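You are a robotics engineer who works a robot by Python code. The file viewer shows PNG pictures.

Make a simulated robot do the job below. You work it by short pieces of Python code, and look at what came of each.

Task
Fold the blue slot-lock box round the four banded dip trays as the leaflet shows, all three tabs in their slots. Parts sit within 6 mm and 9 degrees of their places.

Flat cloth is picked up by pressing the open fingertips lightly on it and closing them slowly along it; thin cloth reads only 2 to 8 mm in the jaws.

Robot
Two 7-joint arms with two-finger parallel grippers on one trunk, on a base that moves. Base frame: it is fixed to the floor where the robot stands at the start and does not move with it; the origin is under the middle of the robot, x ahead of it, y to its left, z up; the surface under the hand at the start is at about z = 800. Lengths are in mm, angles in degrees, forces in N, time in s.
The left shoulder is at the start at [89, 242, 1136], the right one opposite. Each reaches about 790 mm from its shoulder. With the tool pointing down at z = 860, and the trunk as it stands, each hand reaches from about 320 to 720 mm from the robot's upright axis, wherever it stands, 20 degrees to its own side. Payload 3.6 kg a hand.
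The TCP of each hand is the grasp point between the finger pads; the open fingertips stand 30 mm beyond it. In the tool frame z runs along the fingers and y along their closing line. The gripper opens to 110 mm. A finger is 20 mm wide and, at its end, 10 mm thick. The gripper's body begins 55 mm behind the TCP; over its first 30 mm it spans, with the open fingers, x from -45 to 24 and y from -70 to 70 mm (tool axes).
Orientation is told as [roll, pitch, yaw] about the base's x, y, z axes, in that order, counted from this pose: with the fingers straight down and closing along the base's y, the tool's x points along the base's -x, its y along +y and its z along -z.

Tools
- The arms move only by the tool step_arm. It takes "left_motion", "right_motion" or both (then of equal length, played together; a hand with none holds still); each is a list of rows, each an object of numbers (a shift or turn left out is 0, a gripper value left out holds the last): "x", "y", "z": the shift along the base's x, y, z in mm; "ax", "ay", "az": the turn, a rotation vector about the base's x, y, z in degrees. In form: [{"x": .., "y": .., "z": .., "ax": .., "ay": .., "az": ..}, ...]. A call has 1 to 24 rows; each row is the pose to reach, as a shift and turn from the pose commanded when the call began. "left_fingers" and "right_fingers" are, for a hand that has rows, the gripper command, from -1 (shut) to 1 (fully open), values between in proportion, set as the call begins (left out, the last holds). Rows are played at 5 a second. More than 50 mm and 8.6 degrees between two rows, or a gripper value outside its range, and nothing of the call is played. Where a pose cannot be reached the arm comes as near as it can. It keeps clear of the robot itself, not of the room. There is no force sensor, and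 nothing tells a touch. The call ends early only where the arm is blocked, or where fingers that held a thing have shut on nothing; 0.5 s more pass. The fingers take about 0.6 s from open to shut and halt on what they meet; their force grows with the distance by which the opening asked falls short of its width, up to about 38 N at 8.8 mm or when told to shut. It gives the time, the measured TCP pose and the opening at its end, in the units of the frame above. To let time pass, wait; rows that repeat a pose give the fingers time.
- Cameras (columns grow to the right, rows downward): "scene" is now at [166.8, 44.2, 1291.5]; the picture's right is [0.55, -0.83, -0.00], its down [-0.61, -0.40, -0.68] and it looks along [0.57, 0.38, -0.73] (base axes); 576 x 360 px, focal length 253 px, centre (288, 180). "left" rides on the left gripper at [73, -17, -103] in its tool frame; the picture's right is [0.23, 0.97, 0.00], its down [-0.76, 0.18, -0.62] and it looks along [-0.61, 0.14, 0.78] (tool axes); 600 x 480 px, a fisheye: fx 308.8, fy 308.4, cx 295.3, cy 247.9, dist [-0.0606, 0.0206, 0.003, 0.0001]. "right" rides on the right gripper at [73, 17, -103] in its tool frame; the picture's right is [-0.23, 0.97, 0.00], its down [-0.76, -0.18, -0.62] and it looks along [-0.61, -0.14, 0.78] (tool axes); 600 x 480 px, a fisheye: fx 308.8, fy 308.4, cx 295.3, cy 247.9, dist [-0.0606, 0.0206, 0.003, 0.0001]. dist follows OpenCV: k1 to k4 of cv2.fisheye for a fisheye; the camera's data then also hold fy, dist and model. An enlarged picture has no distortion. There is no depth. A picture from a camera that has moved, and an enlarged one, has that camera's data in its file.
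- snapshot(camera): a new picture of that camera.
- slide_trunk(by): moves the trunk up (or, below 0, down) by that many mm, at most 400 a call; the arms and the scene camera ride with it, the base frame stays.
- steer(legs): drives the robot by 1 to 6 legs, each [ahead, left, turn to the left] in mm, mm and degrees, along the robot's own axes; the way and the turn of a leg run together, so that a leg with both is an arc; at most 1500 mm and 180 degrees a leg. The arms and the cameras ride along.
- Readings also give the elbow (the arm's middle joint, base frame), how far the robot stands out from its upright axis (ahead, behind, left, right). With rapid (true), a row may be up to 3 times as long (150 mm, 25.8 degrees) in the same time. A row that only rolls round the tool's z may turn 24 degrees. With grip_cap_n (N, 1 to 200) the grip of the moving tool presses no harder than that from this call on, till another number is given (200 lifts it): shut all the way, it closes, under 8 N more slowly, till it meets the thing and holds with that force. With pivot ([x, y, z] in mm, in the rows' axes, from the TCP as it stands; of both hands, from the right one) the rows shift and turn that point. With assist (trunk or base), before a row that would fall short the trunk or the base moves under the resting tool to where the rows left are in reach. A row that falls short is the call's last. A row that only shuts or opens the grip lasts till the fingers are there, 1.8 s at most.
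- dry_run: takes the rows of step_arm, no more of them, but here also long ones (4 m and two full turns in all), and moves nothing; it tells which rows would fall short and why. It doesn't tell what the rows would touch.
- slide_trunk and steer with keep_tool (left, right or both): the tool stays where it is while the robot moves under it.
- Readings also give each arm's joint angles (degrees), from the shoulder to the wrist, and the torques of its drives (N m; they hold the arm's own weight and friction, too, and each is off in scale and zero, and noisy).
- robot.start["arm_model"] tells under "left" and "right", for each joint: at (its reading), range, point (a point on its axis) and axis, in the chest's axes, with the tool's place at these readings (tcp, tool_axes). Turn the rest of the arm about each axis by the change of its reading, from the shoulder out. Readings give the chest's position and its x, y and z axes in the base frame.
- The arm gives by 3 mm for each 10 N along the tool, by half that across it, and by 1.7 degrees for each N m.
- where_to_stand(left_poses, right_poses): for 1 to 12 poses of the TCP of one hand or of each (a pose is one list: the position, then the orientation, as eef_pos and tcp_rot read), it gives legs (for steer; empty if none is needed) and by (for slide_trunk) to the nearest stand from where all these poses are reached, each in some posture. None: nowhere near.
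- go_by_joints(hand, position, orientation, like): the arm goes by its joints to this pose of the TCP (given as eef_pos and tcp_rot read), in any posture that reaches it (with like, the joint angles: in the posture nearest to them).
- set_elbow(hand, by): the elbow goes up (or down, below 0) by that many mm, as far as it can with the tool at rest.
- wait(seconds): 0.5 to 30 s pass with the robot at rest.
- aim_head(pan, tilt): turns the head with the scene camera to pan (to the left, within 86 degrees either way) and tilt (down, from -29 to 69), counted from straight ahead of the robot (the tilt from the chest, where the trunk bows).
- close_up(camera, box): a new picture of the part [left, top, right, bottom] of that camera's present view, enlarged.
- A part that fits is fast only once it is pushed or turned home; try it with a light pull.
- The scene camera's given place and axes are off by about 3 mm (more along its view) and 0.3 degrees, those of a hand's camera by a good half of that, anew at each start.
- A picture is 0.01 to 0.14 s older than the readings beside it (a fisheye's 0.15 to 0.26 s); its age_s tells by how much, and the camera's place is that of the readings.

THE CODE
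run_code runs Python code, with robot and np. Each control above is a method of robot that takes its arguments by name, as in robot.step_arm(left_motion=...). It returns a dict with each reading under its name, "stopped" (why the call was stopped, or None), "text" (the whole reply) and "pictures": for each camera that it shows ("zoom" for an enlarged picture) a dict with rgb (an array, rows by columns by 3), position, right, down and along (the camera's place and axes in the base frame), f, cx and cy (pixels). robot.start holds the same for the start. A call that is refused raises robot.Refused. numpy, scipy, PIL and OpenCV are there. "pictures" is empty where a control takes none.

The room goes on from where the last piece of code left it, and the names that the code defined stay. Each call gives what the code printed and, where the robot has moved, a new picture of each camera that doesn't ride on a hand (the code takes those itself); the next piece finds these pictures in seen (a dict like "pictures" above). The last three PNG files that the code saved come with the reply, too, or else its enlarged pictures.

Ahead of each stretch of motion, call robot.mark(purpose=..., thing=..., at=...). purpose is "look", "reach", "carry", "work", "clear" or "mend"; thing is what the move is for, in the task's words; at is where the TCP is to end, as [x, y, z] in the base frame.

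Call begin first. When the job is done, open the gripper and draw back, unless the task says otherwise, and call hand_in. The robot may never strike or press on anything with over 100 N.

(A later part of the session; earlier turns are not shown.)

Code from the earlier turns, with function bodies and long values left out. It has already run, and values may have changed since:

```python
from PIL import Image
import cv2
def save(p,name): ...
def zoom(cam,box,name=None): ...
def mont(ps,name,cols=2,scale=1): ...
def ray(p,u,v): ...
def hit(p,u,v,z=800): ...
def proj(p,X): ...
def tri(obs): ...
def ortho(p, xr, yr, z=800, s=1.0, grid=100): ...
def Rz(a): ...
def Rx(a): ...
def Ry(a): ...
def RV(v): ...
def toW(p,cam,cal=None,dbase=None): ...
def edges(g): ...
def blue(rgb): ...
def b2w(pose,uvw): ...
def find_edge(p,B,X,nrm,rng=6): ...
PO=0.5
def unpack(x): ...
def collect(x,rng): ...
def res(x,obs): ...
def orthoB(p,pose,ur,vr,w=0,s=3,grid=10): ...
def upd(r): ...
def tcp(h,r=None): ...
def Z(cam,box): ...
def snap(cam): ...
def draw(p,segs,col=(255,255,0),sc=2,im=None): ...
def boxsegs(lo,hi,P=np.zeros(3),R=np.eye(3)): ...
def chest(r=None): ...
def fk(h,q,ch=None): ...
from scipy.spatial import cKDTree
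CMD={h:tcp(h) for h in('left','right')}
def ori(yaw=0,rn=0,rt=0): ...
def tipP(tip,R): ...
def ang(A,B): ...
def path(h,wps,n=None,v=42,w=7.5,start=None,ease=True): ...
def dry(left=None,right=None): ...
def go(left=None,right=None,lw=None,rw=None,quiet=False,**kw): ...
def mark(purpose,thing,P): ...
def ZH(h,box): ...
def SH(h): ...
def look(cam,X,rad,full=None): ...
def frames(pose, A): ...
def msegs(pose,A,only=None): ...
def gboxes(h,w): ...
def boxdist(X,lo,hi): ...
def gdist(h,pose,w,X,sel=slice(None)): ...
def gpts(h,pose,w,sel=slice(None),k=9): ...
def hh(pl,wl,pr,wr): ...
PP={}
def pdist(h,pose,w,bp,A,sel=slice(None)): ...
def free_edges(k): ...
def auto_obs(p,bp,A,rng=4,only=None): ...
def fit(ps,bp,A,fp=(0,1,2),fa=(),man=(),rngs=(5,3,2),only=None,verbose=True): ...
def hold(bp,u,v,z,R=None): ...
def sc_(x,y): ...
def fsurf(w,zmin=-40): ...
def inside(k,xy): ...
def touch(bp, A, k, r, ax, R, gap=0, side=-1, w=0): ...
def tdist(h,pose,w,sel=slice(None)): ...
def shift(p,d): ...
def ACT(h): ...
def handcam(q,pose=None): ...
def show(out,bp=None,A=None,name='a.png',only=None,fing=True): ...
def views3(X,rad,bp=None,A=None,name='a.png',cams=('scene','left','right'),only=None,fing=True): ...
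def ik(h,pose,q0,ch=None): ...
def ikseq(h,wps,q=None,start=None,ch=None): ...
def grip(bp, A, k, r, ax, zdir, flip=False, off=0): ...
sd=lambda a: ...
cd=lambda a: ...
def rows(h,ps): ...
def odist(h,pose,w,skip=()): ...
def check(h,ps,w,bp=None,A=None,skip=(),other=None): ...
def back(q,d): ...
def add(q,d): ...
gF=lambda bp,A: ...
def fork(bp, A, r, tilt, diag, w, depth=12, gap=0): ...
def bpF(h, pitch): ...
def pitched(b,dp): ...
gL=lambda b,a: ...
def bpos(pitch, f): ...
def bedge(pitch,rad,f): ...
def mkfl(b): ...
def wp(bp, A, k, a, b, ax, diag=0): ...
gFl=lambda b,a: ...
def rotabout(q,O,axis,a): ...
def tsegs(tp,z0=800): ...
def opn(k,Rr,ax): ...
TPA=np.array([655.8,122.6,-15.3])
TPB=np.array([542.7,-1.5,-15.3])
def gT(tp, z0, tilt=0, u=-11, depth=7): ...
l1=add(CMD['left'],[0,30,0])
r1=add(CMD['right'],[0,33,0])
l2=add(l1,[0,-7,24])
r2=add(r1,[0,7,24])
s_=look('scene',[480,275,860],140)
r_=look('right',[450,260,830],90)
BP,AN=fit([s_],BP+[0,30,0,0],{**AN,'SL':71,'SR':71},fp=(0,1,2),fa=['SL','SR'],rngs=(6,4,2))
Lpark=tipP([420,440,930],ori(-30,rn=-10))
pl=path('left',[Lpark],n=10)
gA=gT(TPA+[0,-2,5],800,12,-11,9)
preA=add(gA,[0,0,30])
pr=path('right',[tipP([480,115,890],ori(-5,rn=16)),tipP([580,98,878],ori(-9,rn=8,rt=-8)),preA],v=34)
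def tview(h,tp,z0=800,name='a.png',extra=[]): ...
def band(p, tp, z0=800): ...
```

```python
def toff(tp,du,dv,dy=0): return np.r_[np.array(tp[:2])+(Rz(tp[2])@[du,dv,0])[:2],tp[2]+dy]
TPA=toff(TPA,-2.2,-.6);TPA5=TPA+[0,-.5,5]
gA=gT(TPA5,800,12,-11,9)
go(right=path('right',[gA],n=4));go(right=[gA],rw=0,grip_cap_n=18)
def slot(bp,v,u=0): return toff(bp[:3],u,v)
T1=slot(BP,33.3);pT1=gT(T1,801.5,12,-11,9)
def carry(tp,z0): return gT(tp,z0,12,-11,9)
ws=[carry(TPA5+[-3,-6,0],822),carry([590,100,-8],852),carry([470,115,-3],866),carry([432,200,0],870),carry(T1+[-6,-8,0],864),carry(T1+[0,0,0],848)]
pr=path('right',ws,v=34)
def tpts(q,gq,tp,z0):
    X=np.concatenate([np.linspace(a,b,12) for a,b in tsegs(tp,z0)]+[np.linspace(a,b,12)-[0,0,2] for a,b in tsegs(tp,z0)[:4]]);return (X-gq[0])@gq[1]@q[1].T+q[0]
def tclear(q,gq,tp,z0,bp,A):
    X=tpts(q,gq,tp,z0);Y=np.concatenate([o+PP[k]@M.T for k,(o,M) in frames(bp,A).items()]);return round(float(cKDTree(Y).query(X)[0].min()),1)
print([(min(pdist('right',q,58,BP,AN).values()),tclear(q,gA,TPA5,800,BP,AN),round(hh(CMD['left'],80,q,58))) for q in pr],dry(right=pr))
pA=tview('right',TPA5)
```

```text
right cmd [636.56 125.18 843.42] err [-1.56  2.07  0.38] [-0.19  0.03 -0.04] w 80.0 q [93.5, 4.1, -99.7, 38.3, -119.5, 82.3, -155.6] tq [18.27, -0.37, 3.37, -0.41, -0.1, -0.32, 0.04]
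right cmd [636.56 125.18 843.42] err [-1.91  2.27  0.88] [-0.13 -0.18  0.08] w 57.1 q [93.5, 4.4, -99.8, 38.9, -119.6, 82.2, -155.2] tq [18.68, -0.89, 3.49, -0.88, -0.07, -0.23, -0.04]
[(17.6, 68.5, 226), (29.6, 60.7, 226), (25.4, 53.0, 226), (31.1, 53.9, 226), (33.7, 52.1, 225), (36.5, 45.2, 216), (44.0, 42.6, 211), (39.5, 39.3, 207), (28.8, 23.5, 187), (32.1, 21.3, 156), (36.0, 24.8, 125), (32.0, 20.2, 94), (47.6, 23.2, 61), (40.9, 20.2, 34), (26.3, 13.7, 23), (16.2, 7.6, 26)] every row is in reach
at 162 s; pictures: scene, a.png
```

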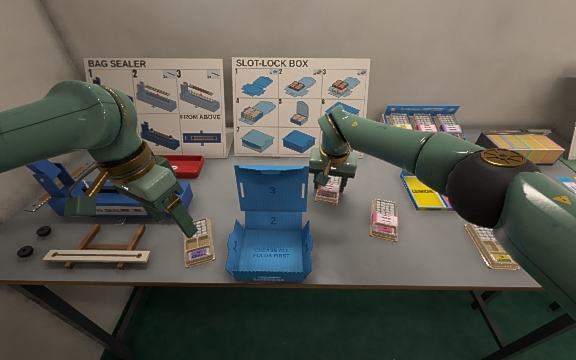

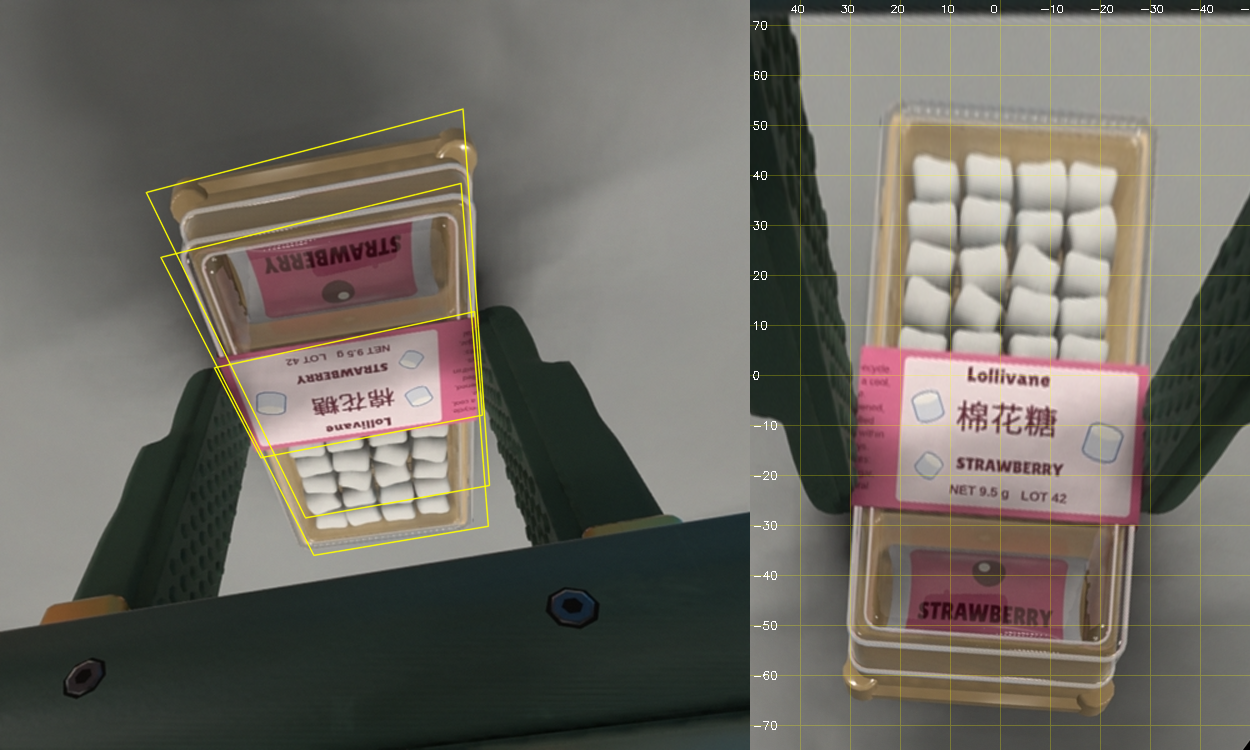

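```python
from scipy import ndimage as ndi
def tfit(p,tp,z0=800):
    for it in range(2):
        a=band(p,tp,z0).astype(int);m=(a[...,0]-a[...,1]>.24*a[...,0])&(a[...,2]>a[...,1]+4)
        m=ndi.binary_opening(ndi.binary_fill_holes(ndi.binary_closing(m,iterations=2)),np.ones((15,15)));lb,n=ndi.label(m);k=np.argmax(ndi.sum(m,lb,range(1,n+1)))+1
        rr,cc=np.nonzero(lb==k);P=np.c_[30-rr/5,45-cc/5];c=P.mean(0);w,vv=np.linalg.eigh(np.cov((P-c).T));d=vv[:,0]*np.sign(vv[0,0]);yaw=np.degrees(np.arctan2(d[1],d[0]))
        c=c+11.6*d;tp=toff(tp,c[0],c[1],yaw)
    print('tray',tp,'band',np.sqrt(12*w));return tp
tfit(pA,TPA5)
mark('carry','banded dip tray',pT1[0]);go(path('left',[add(CMD['left'],[0,25,0])],n=6),pr)
p=tview('right',T1,848);t_=tfit(p,T1,848)
r_=look('right',[445,275,830],100);s_=look('scene',[445,285,840],100)
br,_=fit([r_],BP,AN,fp=(0,1,2),only=['SL','SR','F']);fit([r_],BP,AN,fp=(0,1,2,3),only=['SL','SR','F'])
def show2(ps,bp,A,trs,name):
    ims=[]
    for p in ps:
        sc=800/360 if p['cam']=='scene' else 800/600
        im=draw(p,msegs(bp,A) if bp is not None else [],sc=sc)
        for tp,z0 in trs: im=draw(p,tsegs(tp,z0),col=(0,255,0),sc=sc,im=im)
        ims.append(im[:,190:1090] if p['cam']=='scene' else im)
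    Image.fromarray(np.concatenate(ims,1)).save(name)
show2([s_,r_],br,AN,[(t_,848)],'b.png')
```

```text
tray [652.89 121.2  -15.11] band [32.   57.37]
left cmd [420.   470.21 959.54] err [-1.75 -0.97 -0.14] [-0.21 -0.13  0.01] w 80.0 q [96.6, 57.2, -82.2, 112.1, 127.8, -104.3, 56.7] tq [13.17, -0.34, 6.76, -0.44, -0.04, 0.08, -0.03]
right cmd [430.06 308.3  891.42] err [-1.83  0.22 -0.52] [-0.    0.    0.06] w 57.1 q [99.9, -1.4, -99.3, 86.1, -132.1, 96.7, -118.7] tq [14.91, -0.54, 5.37, -0.26, -0.07, -0.28, 0.06]
tray [446.78 307.2   -5.08] band [32.03 57.34]
fit [446.51 274.31  -1.07 800.75] {'F': 86, 'K': 47.2, 'Lid': 37.2, 'SR': 71.2, 'SL': 71.4, 'Fl': 77, 'T': 88} n {'SL': 8, 'F': 5, 'SR': 10} rms 0.76
fit [446.59 273.59  -0.85 799.04] {'F': 86, 'K': 47.2, 'Lid': 37.2, 'SR': 71.2, 'SL': 71.4, 'Fl': 77, 'T': 88} n {'SL': 8, 'F': 5, 'SR': 10} rms 0.25
at 166 s; pictures: scene, a.png, b.png
```

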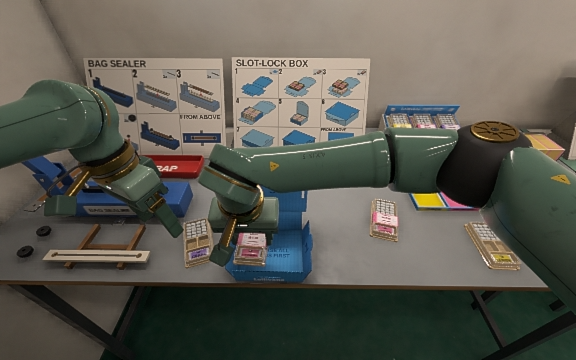

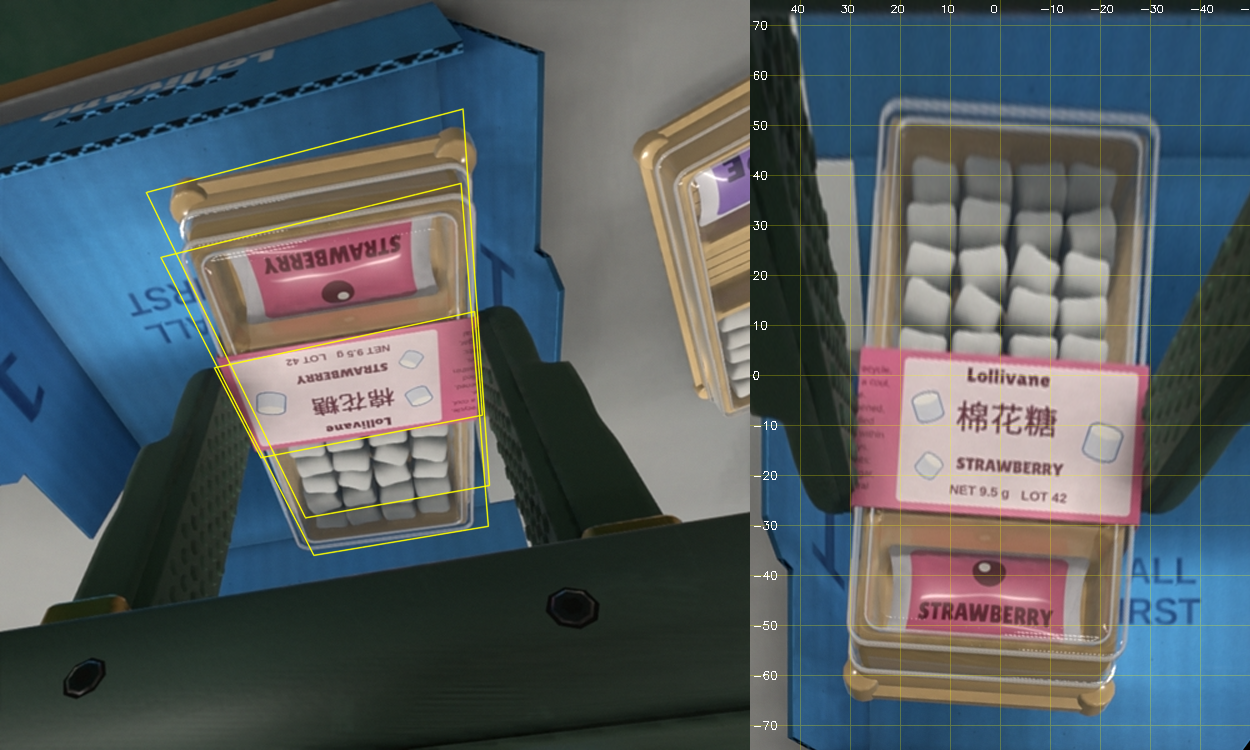

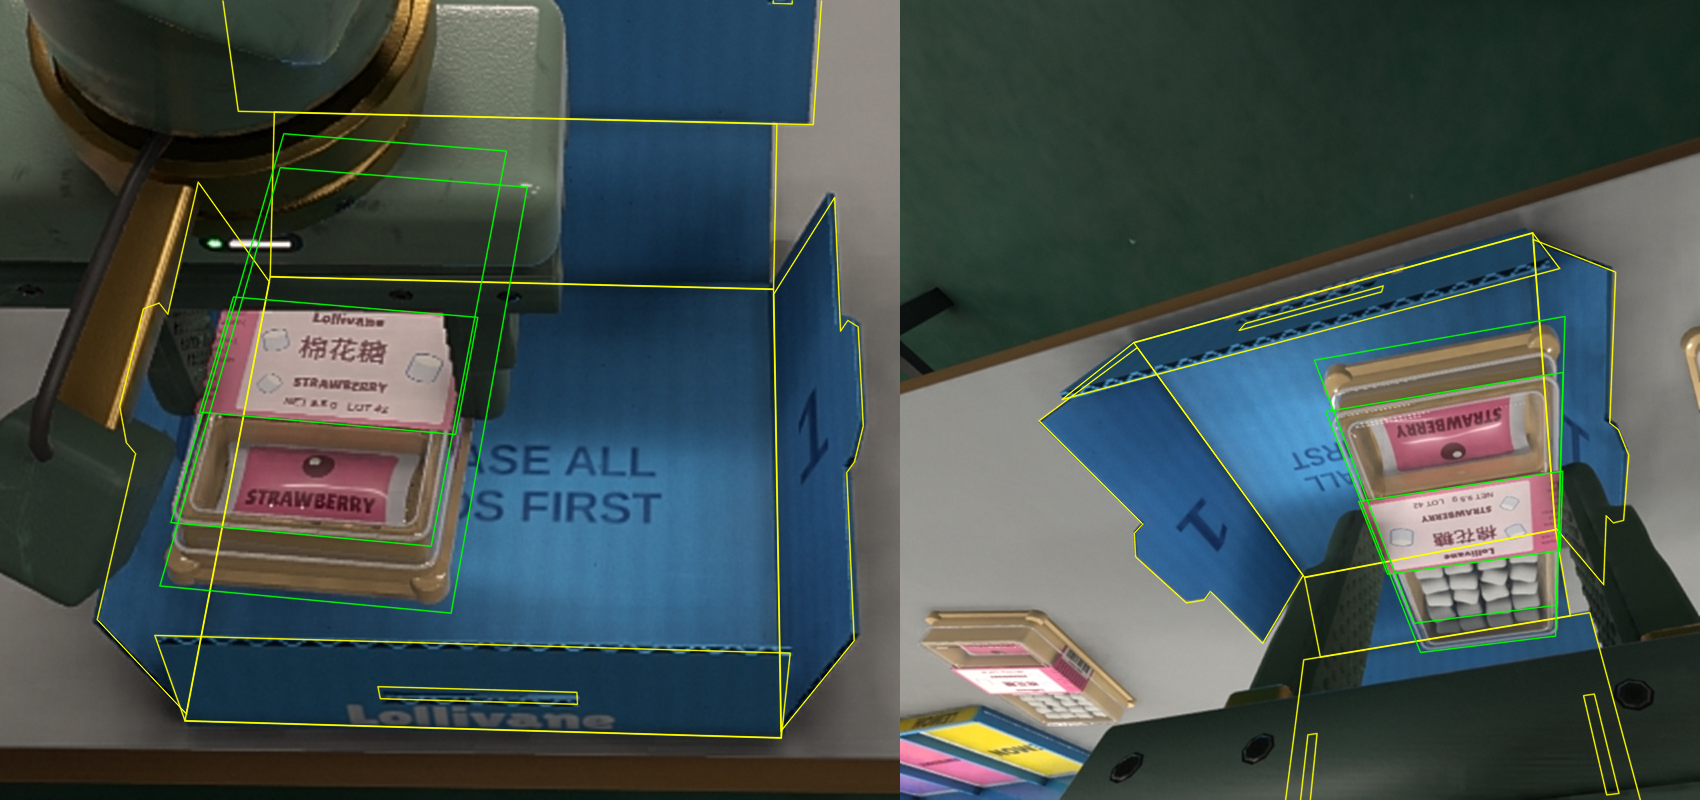

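```python
def place(h,tcur,zcur,tgt,z):
    Q=Rz(tgt[2]-tcur[2]);P,Rr=CMD[h];return (np.array([tgt[0],tgt[1],z])+Q@(P-[tcur[0],tcur[1],zcur]),Q@Rr)
br=np.array([446.6,273.7,-.8,799.2]);t_[2]=-4.6
q1=place('right',t_,848,slot(br,32.5,.5),838);q2=place('right',t_,848,slot(br,33,0),801.2)
print(pdist('right',q2,57.1,br,AN))
go(right=path('right',[q1,q2],v=9,w=3))
r_=look('right',[445,285,820],90);s_=look('scene',[445,285,820],100);show2([s_,r_],br,AN,[(slot(br,33),801.2)],'a.png')
```

```text
{'B': 13.3, 'K': 63.9, 'SL': 2.3, 'F': 35.4, 'SR': 64.3, 'Lid': 81.2, 'Fl': 74.6, 'T': 70.0}
right cmd [430.3  306.69 844.62] err [-1.61  1.22  0.98] [-0.1   0.09 -0.36] w 57.1 q [95.3, -1.7, -102.5, 84.2, -134.0, 91.3, -119.7] tq [13.61, -1.43, 5.28, 0.08, -0.07, -0.26, 0.05]
at 168 s; pictures: scene, a.png
```

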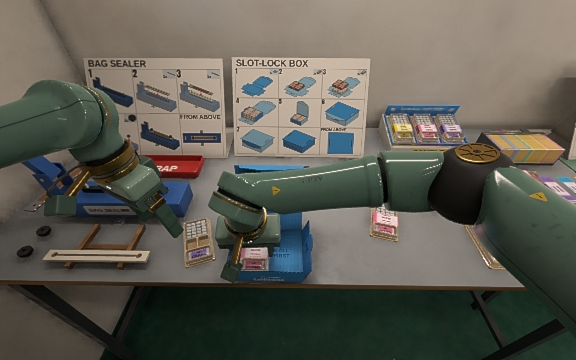

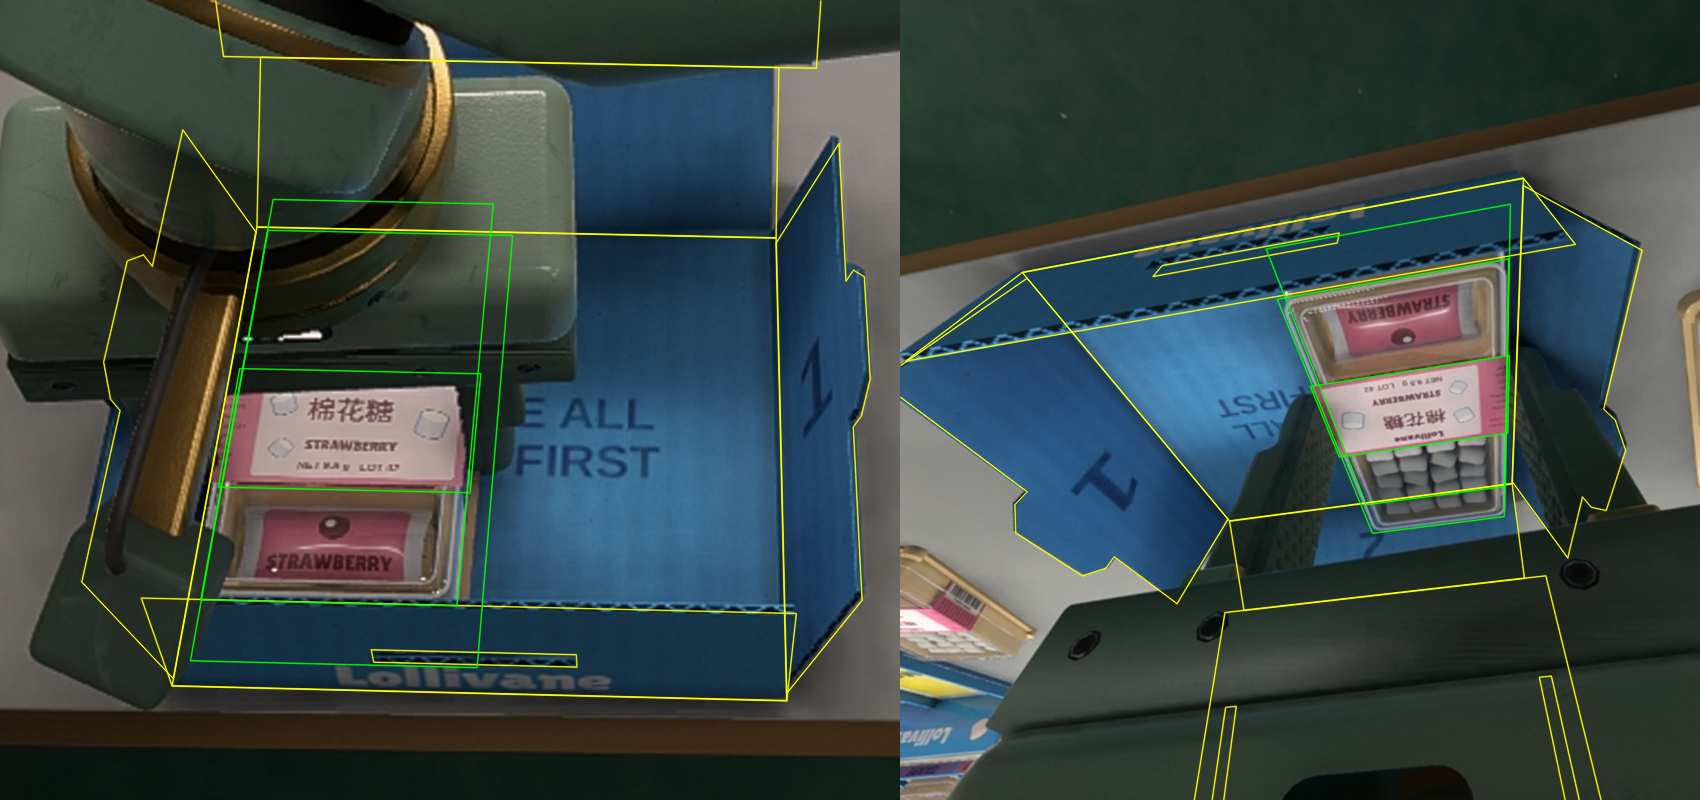

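```python
q=CMD['right'];mark('clear','banded dip tray',q[0]+[0,0,50])
go(right=[q,q]+path('right',[add(q,[0,-.5,14]),add(q,[0,-8,52])],n=4),rw=63,quiet=True)
gB=gT(toff(TPB,-2,0),800,0,-11,5.5);preB=add(gB,[0,0,26])
pr=path('right',[add(CMD['right'],[5,-70,14]),tipP([490,90,875],ori(-8)),preB],v=42)
print([min(pdist('right',q,80,BP,AN).values()) for q in pr],dry(right=pr+[gB]))
mark('reach','banded dip tray',gB[0]);go(right=pr,rw=80)
p=tview('right',TPB);tB=tfit(p,TPB)
s_=look('scene',[455,275,830],100);BP,AN=fit([s_,look('scene',[480,275,860],140)],BP,AN,fp=(0,1,2),fa=['SL','SR']);T1=tfit(s_,slot(BP,33),801.5)
def inbox(tp,bp): return np.r_[(Rz(-bp[2])@np.r_[tp[:2]-bp[:2],0])[:2],tp[2]-bp[2]]
print(inbox(T1,BP));show2([s_],BP,AN,[(T1,801.5)],'b.png')
```

```text
[38.1, 25.2, 33.3, 34.3, 24.4, 43.6, 74.2, 103.7, 123.7, 132.5] every row is in reach
right cmd [530.16   1.93 871.5 ] err [-2.01  2.25  0.5 ] [0.15 0.17 0.2 ] w 80.2 q [99.5, 37.0, -101.0, 81.2, -116.9, 92.9, -147.9] tq [15.77, 0.0, 5.26, -0.16, 0.07, -0.13, 0.04]
tray [540.58  -3.08 -15.86] band [31.8  57.43]
fit [443.49 274.85  -3.1  800.75] {'F': 86, 'K': 47.2, 'Lid': 37.2, 'SR': 71.2, 'SL': 71.4, 'Fl': 77, 'T': 88} n {'F': 12, 'Lid': 5, 'Fl': 1} rms 0.41
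tray [449.01 309.69   0.86] band [32.46 58.82]
[ 3.63 35.08  3.96]
at 172 s; pictures: scene, a.png, b.png
```

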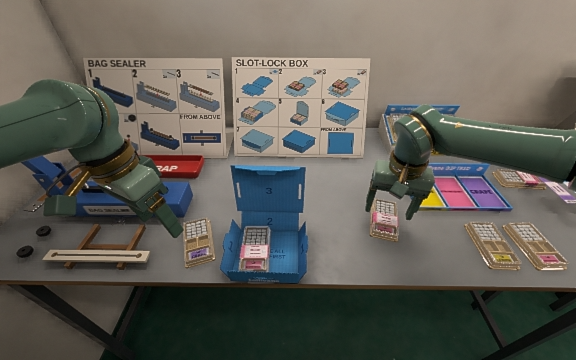

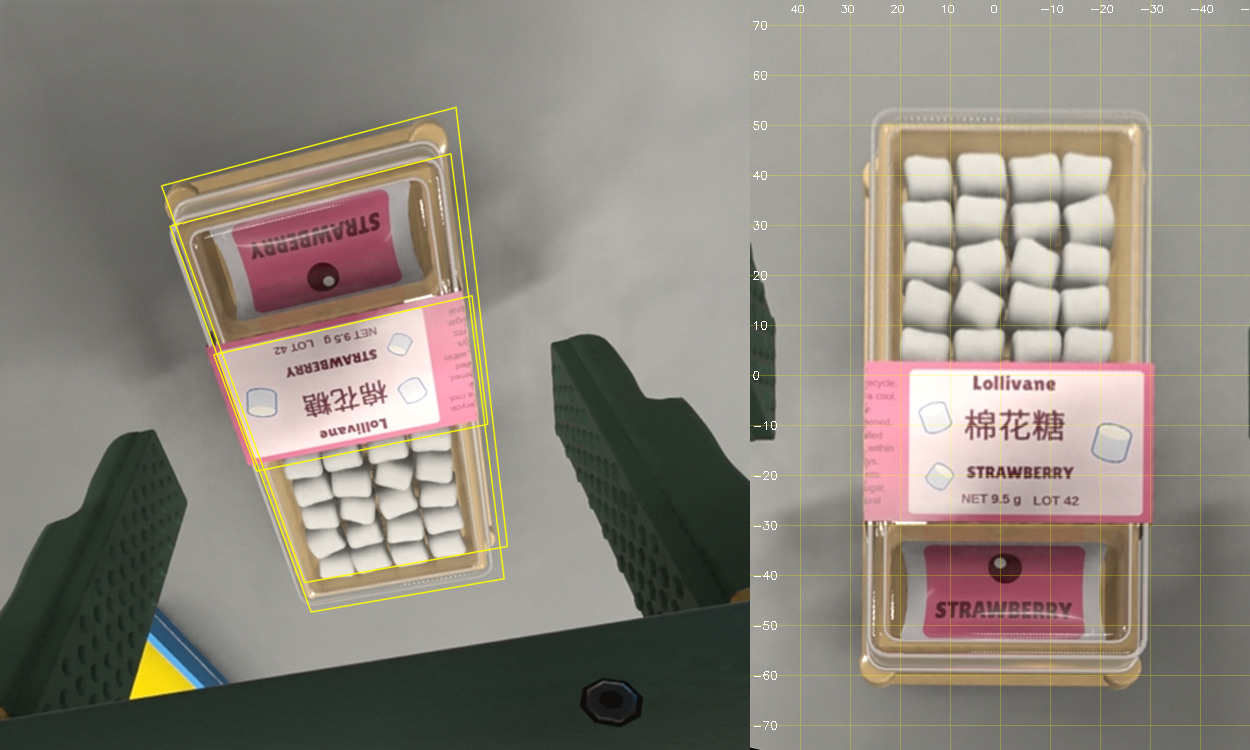

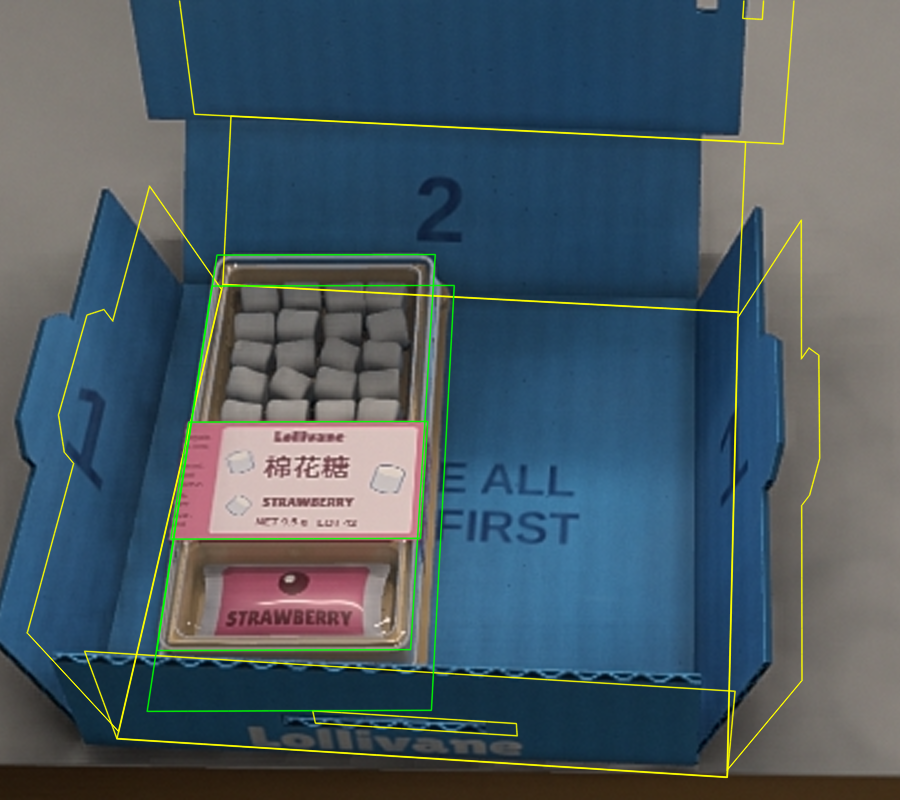

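```python
sw=look('scene',[480,280,860],140)
BP,AN=fit([s_,sw],[446,285,-.5,800.75],AN,fp=(0,1,2),fa=['SL','SR'],rngs=(6,4,2));print(inbox(T1,BP))
Lp=lambda v,w:tipP(b2w(BP,[-2,v,w]),ori(BP[2]))
pl=path('left',[Lp(20,85),Lp(-21,50),Lp(-21,12)],v=30);check('left',pl[-6:],0,BP,AN)
gB=gT(tB,799.5,0,-11,5.5)
mark('mend','banded dip tray',Lp(-4,12)[0]);go(pl,path('right',[gB],n=4),lw=0)
l_=look('left',[445,285,820],100);bl_,_=fit([l_],BP,AN,fp=(0,1,2,3),only=['SL','SR','F']);tl_=tfit(l_,T1,bl_[3]+.75);print(inbox(tl_,bl_))
show2([sw,l_],bl_,AN,[(tl_,bl_[3]+.75)],'a.png')
```

```text
fit [444.79 284.03  -1.45 800.75] {'F': 86, 'K': 47.2, 'Lid': 37.2, 'SR': 71.0, 'SL': 71.3, 'Fl': 77, 'T': 88} n {'SL': 32, 'F': 10, 'K': 12, 'Lid': 35, 'SR': 32} rms 0.23
[ 3.57 25.76  2.3 ]
0 [443. 312. 890.] tab 89.6 ('grape', 100) [('T', 38.4), ('Fl', 39.9), ('SL', 60.2)]
1 [443. 290. 879.] tab 78.6 ('grape', 113) [('T', 36.2), ('Fl', 39.4), ('Lid', 63.3)]
2 [442. 268. 862.] tab 61.9 ('grape', 127) [('T', 36.3), ('Fl', 39.5), ('F', 56.8)]
3 [442. 263. 842.] tab 41.6 ('grape', 127) [('T', 36.4), ('Fl', 39.5), ('B', 40.1)]
4 [442. 263. 823.] tab 22.5 ('grape', 113) [('B', 21.0), ('T', 36.5), ('Fl', 41.0)]
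5 [442. 263. 813.] tab 12.8 ('grape', 106) [('B', 11.2), ('T', 38.4), ('SR', 39.6)]
left cmd [442.27 263.08 842.75] err [-0.73 -0.93 -1.05] [ 0.11  0.2  -0.05] w 0.0 q [93.4, 15.1, -98.7, 89.5, 111.4, -95.3, 102.2] tq [16.26, -0.58, 7.0, 0.09, -0.19, 0.04, -0.07]
right cmd [530.    -0.07 845.  ] err [-1.54  1.19 -0.8 ] [ 0.25  0.14 -0.24] w 80.2 q [96.4, 36.4, -101.2, 79.5, -117.5, 90.0, -146.3] tq [15.27, 0.2, 5.38, -0.21, 0.15, -0.09, 0.03]
fit [445.24 285.28  -1.42 795.43] {'F': 86, 'K': 47.2, 'Lid': 37.2, 'SR': 71.0, 'SL': 71.3, 'Fl': 77, 'T': 88} n {'SL': 10, 'SR': 10} rms 0.22
tray [418.81 307.7    0.7 ] band [17.85 30.99]
[-26.98  21.76   2.13]
at 175 s; pictures: scene, a.png
```

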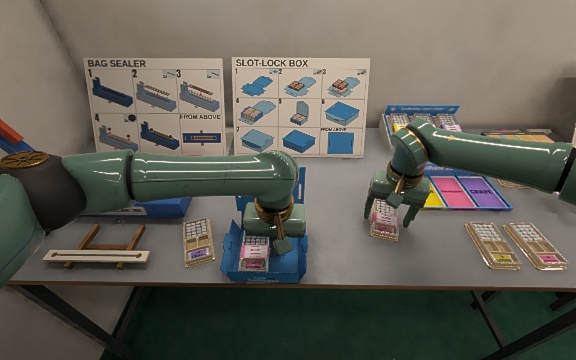

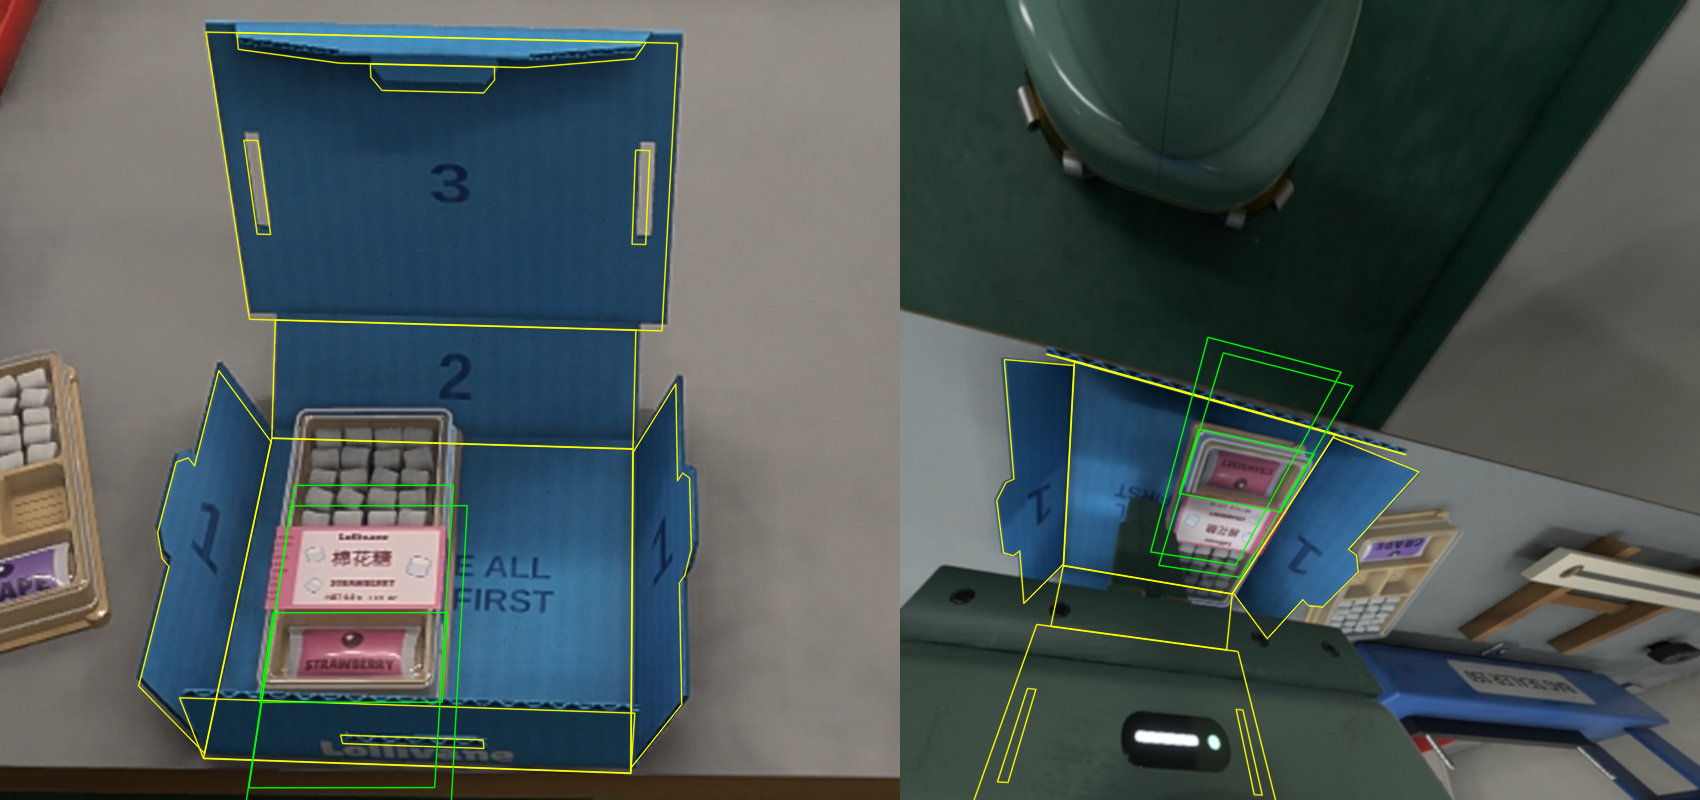

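```python
go(path('left',[Lp(-3.5,12)],n=5),[gB],rw=0,quiet=True)
Lpark=tipP([425,470,930],ori(-10,rn=-12))
mark('clear','banded dip tray',Lpark[0]);go(path('left',[Lp(-7,18),Lp(-4,60),Lp(50,95),Lpark],v=36))
s_=look('scene',[455,275,830],100);BP,AN=fit([s_,look('scene',[480,275,860],140)],BP,AN,fp=(0,1,2),fa=['SL','SR']);T1=tfit(s_,slot(BP,33),801.5);print(inbox(T1,BP))
p=look('right',[tB[0],tB[1],815],75);tB2=tfit(p,tB,799.5)
show2([s_,p],BP,AN,[(T1,801.5),(tB2,799.5)],'a.png')
```

```text
left cmd [425.   476.24 959.34] err [-2.12  0.61  0.86] [ 0.1  -0.15 -0.11] w 0.0 q [99.3, 58.5, -85.8, 110.6, 128.2, -100.3, 72.1] tq [13.61, -0.78, 6.54, -0.62, 0.06, 0.04, -0.01]
fit [444.8  284.    -1.43 800.75] {'F': 86, 'K': 47.2, 'Lid': 37.2, 'SR': 71.1, 'SL': 71.3, 'Fl': 77, 'T': 88} n {'SL': 32, 'F': 12, 'K': 12, 'Lid': 35, 'SR': 32} rms 0.23
tray [450.27 318.02  -2.47] band [32.4  59.57]
[ 4.62 34.14 -1.03]
tray [541.57  -3.41 -15.39] band [32.32 57.23]
at 179 s; pictures: scene, a.png
```

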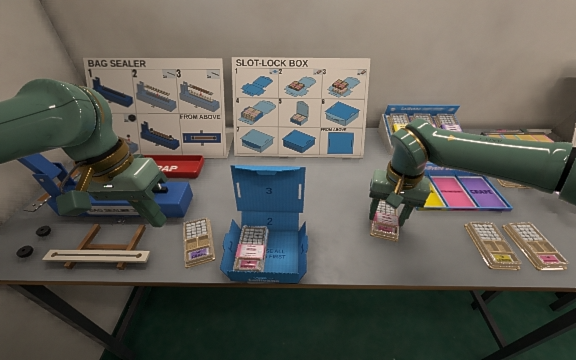

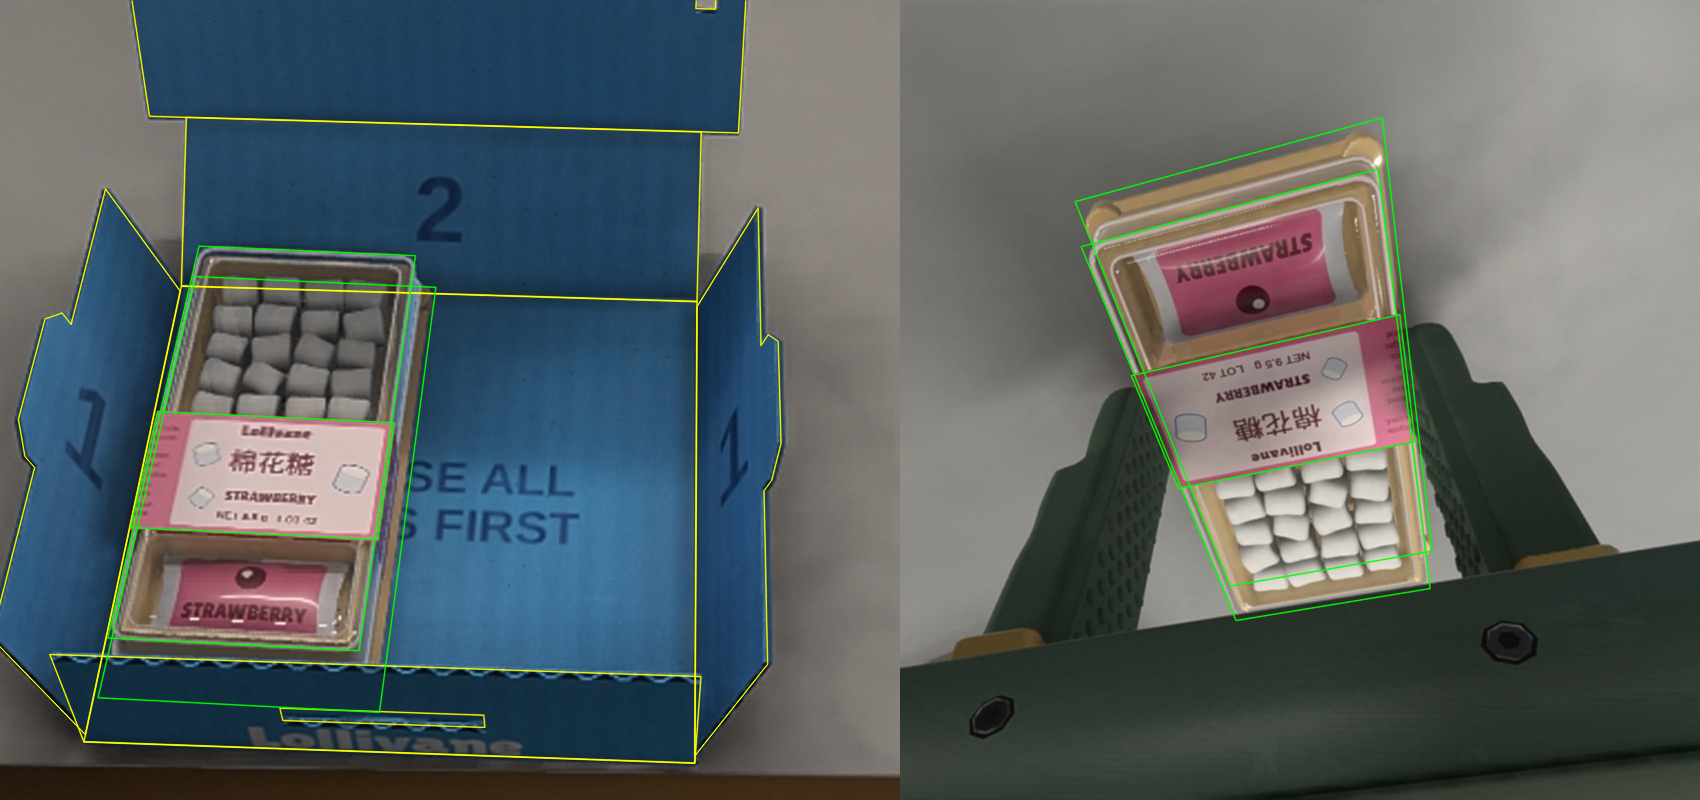

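```python
T2=slot(BP,-34);g0=CMD['right']
ws=[place('right',tB2,799.5,a,z) for a,z in[(tB2+[-4,6,0],825),([485,120,-7],866),(T2+[0,-25,0],868),(T2,849)]]
pr=path('right',ws,v=36);print([tclear(q,g0,tB2,799.5,BP,AN) for q in pr])
mark('carry','banded dip tray',place('right',tB2,799.5,T2,808)[0]);go(right=pr)
def measure(h,tp,z0,others,name='a.png'):
    r_=look(h,[BP[0],BP[1],830],100);s_=look('scene',[BP[0],BP[1],835],100)
    br,_=fit([r_],BP,AN,fp=(0,1,2,3),only=['SL','SR','F'])
    t_=tfit(look(h,[tp[0],tp[1],z0+15],70),tp,z0);print('held',inbox(t_,br),'height',z0-br[3]-.75);trs=[(t_,z0)]
    for o,dz in others:
        z=br[3]+.75+dz;t=tfit(r_,o,z);print('other',inbox(t,br));trs.append((t,z))
    show2([s_,r_],br,AN,trs,name);return br,t_
br,t_=measure('right',T2,849,[(T1,0)])
```

```text
[153.4, 139.7, 113.9, 83.7, 54.1, 29.0, 14.5, 25.2, 16.7, 13.3, 8.0]
right cmd [431.91 250.47 894.5 ] err [-0.34  0.24  1.7 ] [ 0.2  -0.01 -0.19] w 56.0 q [100.4, 8.1, -98.1, 87.7, -120.2, 97.8, -127.4] tq [14.1, -0.75, 5.64, -0.42, 0.18, -0.26, -0.11]
fit [443.88 283.7   -1.14 799.26] {'F': 86, 'K': 47.2, 'Lid': 37.2, 'SR': 71.1, 'SL': 71.3, 'Fl': 77, 'T': 88} n {'SL': 15, 'F': 2, 'SR': 8} rms 0.24
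tray [444.03 249.94  -1.38] band [32.31 57.24]
held [  0.82 -33.75  -0.25] height 48.99399959992866
tray [418.54 316.73  -2.4 ] band [18.71 31.99]
other [-25.99  32.53  -1.27]
at 182 s; pictures: scene, a.png
```

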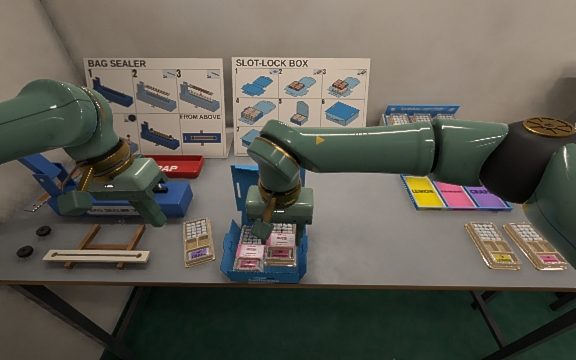

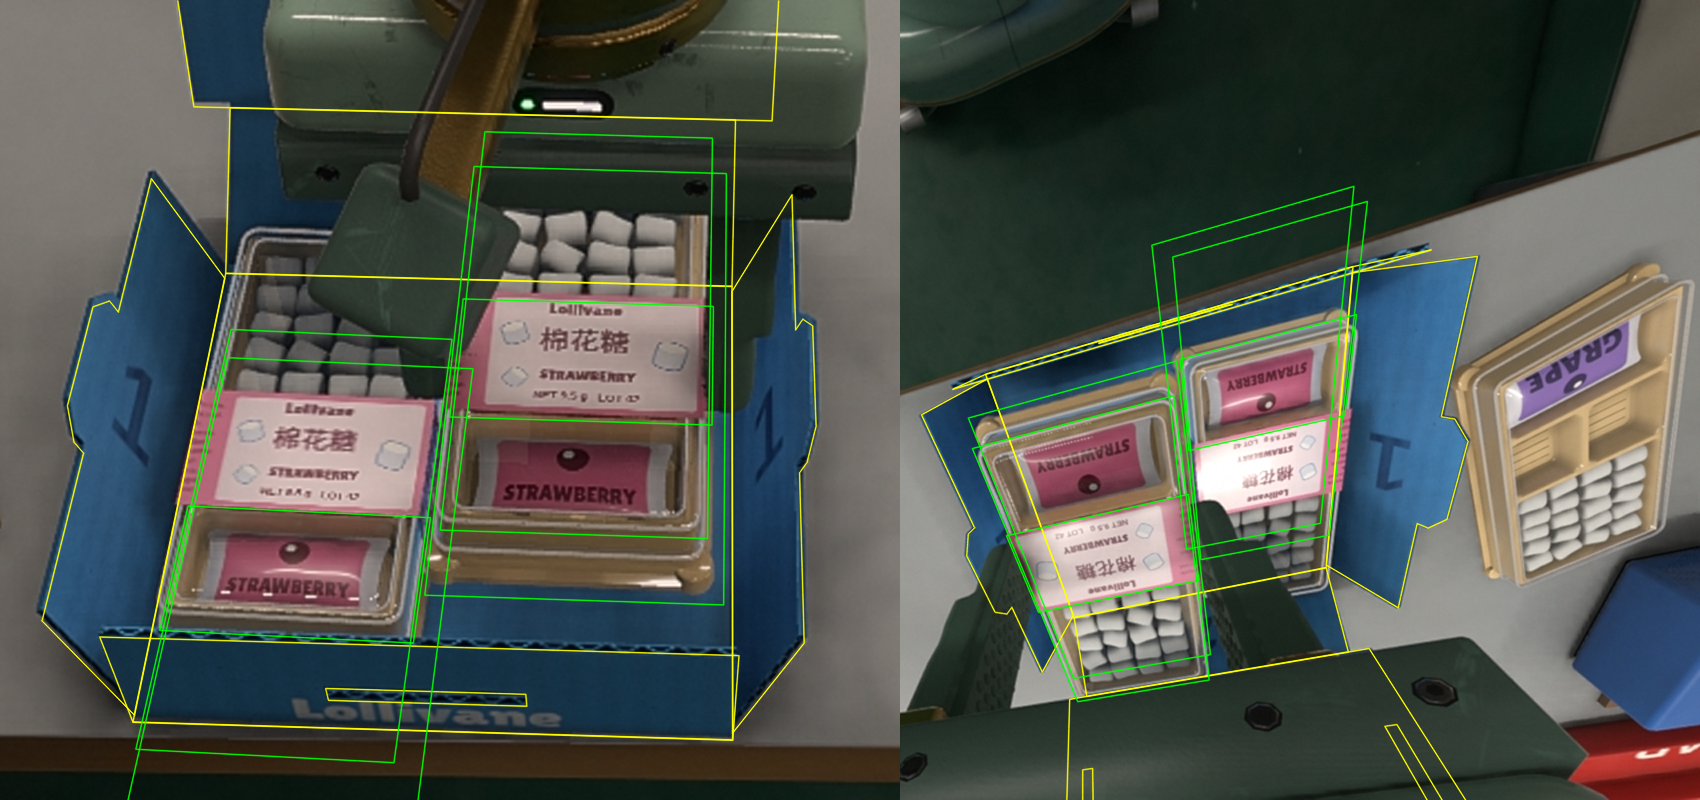

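```python
r_=look('right',[BP[0],BP[1]+20,815],85);s_=look('scene',[BP[0],BP[1],825],80)
mont([orthoB(r_,br,(-75,75),(-15,85),w=21.75,s=5),orthoB(r_,br,(-75,75),(-15,85),w=3,s=5),orthoB(s_,BP,(-75,75),(-15,85),w=21.75,s=5)],'a.png',cols=3)
```

```text
at 182 s; pictures: a.png
```

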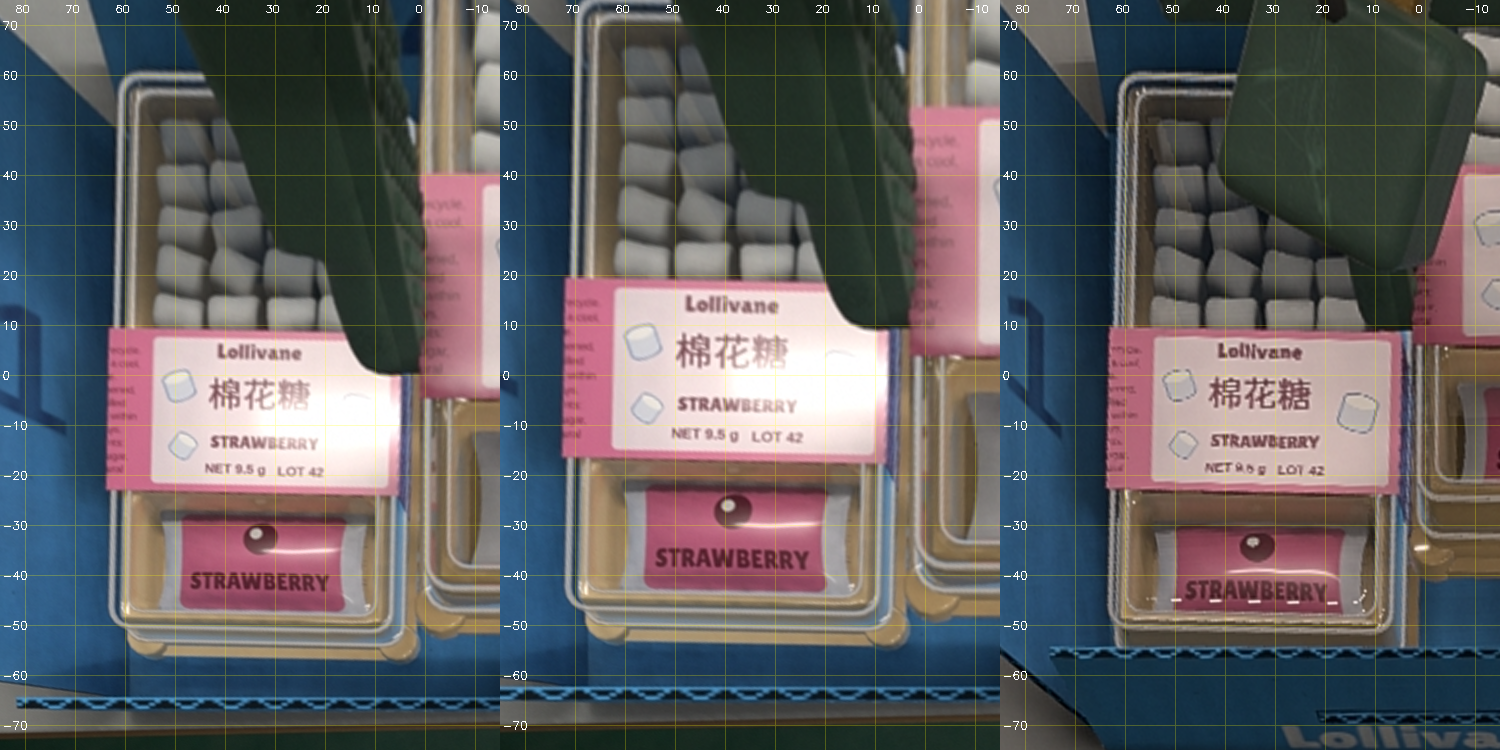

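```python
def lower(h,t_,z0,br,v,u,hgt):
    q2=place(h,t_,z0,slot(br,v,u),br[3]+.75+hgt);q1=place(h,t_,z0,slot(br,v,u),z0-5)
    go(**{h:path(h,[q1,q2],v=10,w=3)});return q2
def release(h):
    q=CMD[h];k=h[0]+'w';mark('clear','banded dip tray',q[0]+[0,0,45])
    for w in(53,60):
        r=go(**{h:[q],k:w},quiet=True);print(r[h+'_gripper_width'])
q=lower('right',t_,849,br,-33.8,0.5,6.3);release('right')
r_=look('right',[BP[0],BP[1],815],95);s_=look('scene',[BP[0],BP[1],825],100);show2([s_,r_],br,AN,[(slot(br,-33.8),br[3]+.75)],'a.png')
```

```text
right cmd [431.59 250.37 851.81] err [ 0.41  0.67 -1.21] [0.3  0.09 0.06] w 56.0 q [95.9, 7.5, -100.6, 85.7, -122.3, 93.5, -126.6] tq [14.95, -0.88, 5.61, 0.12, 0.07, -0.14, 0.04]
56.0
60.3
at 185 s; pictures: scene, a.png
```

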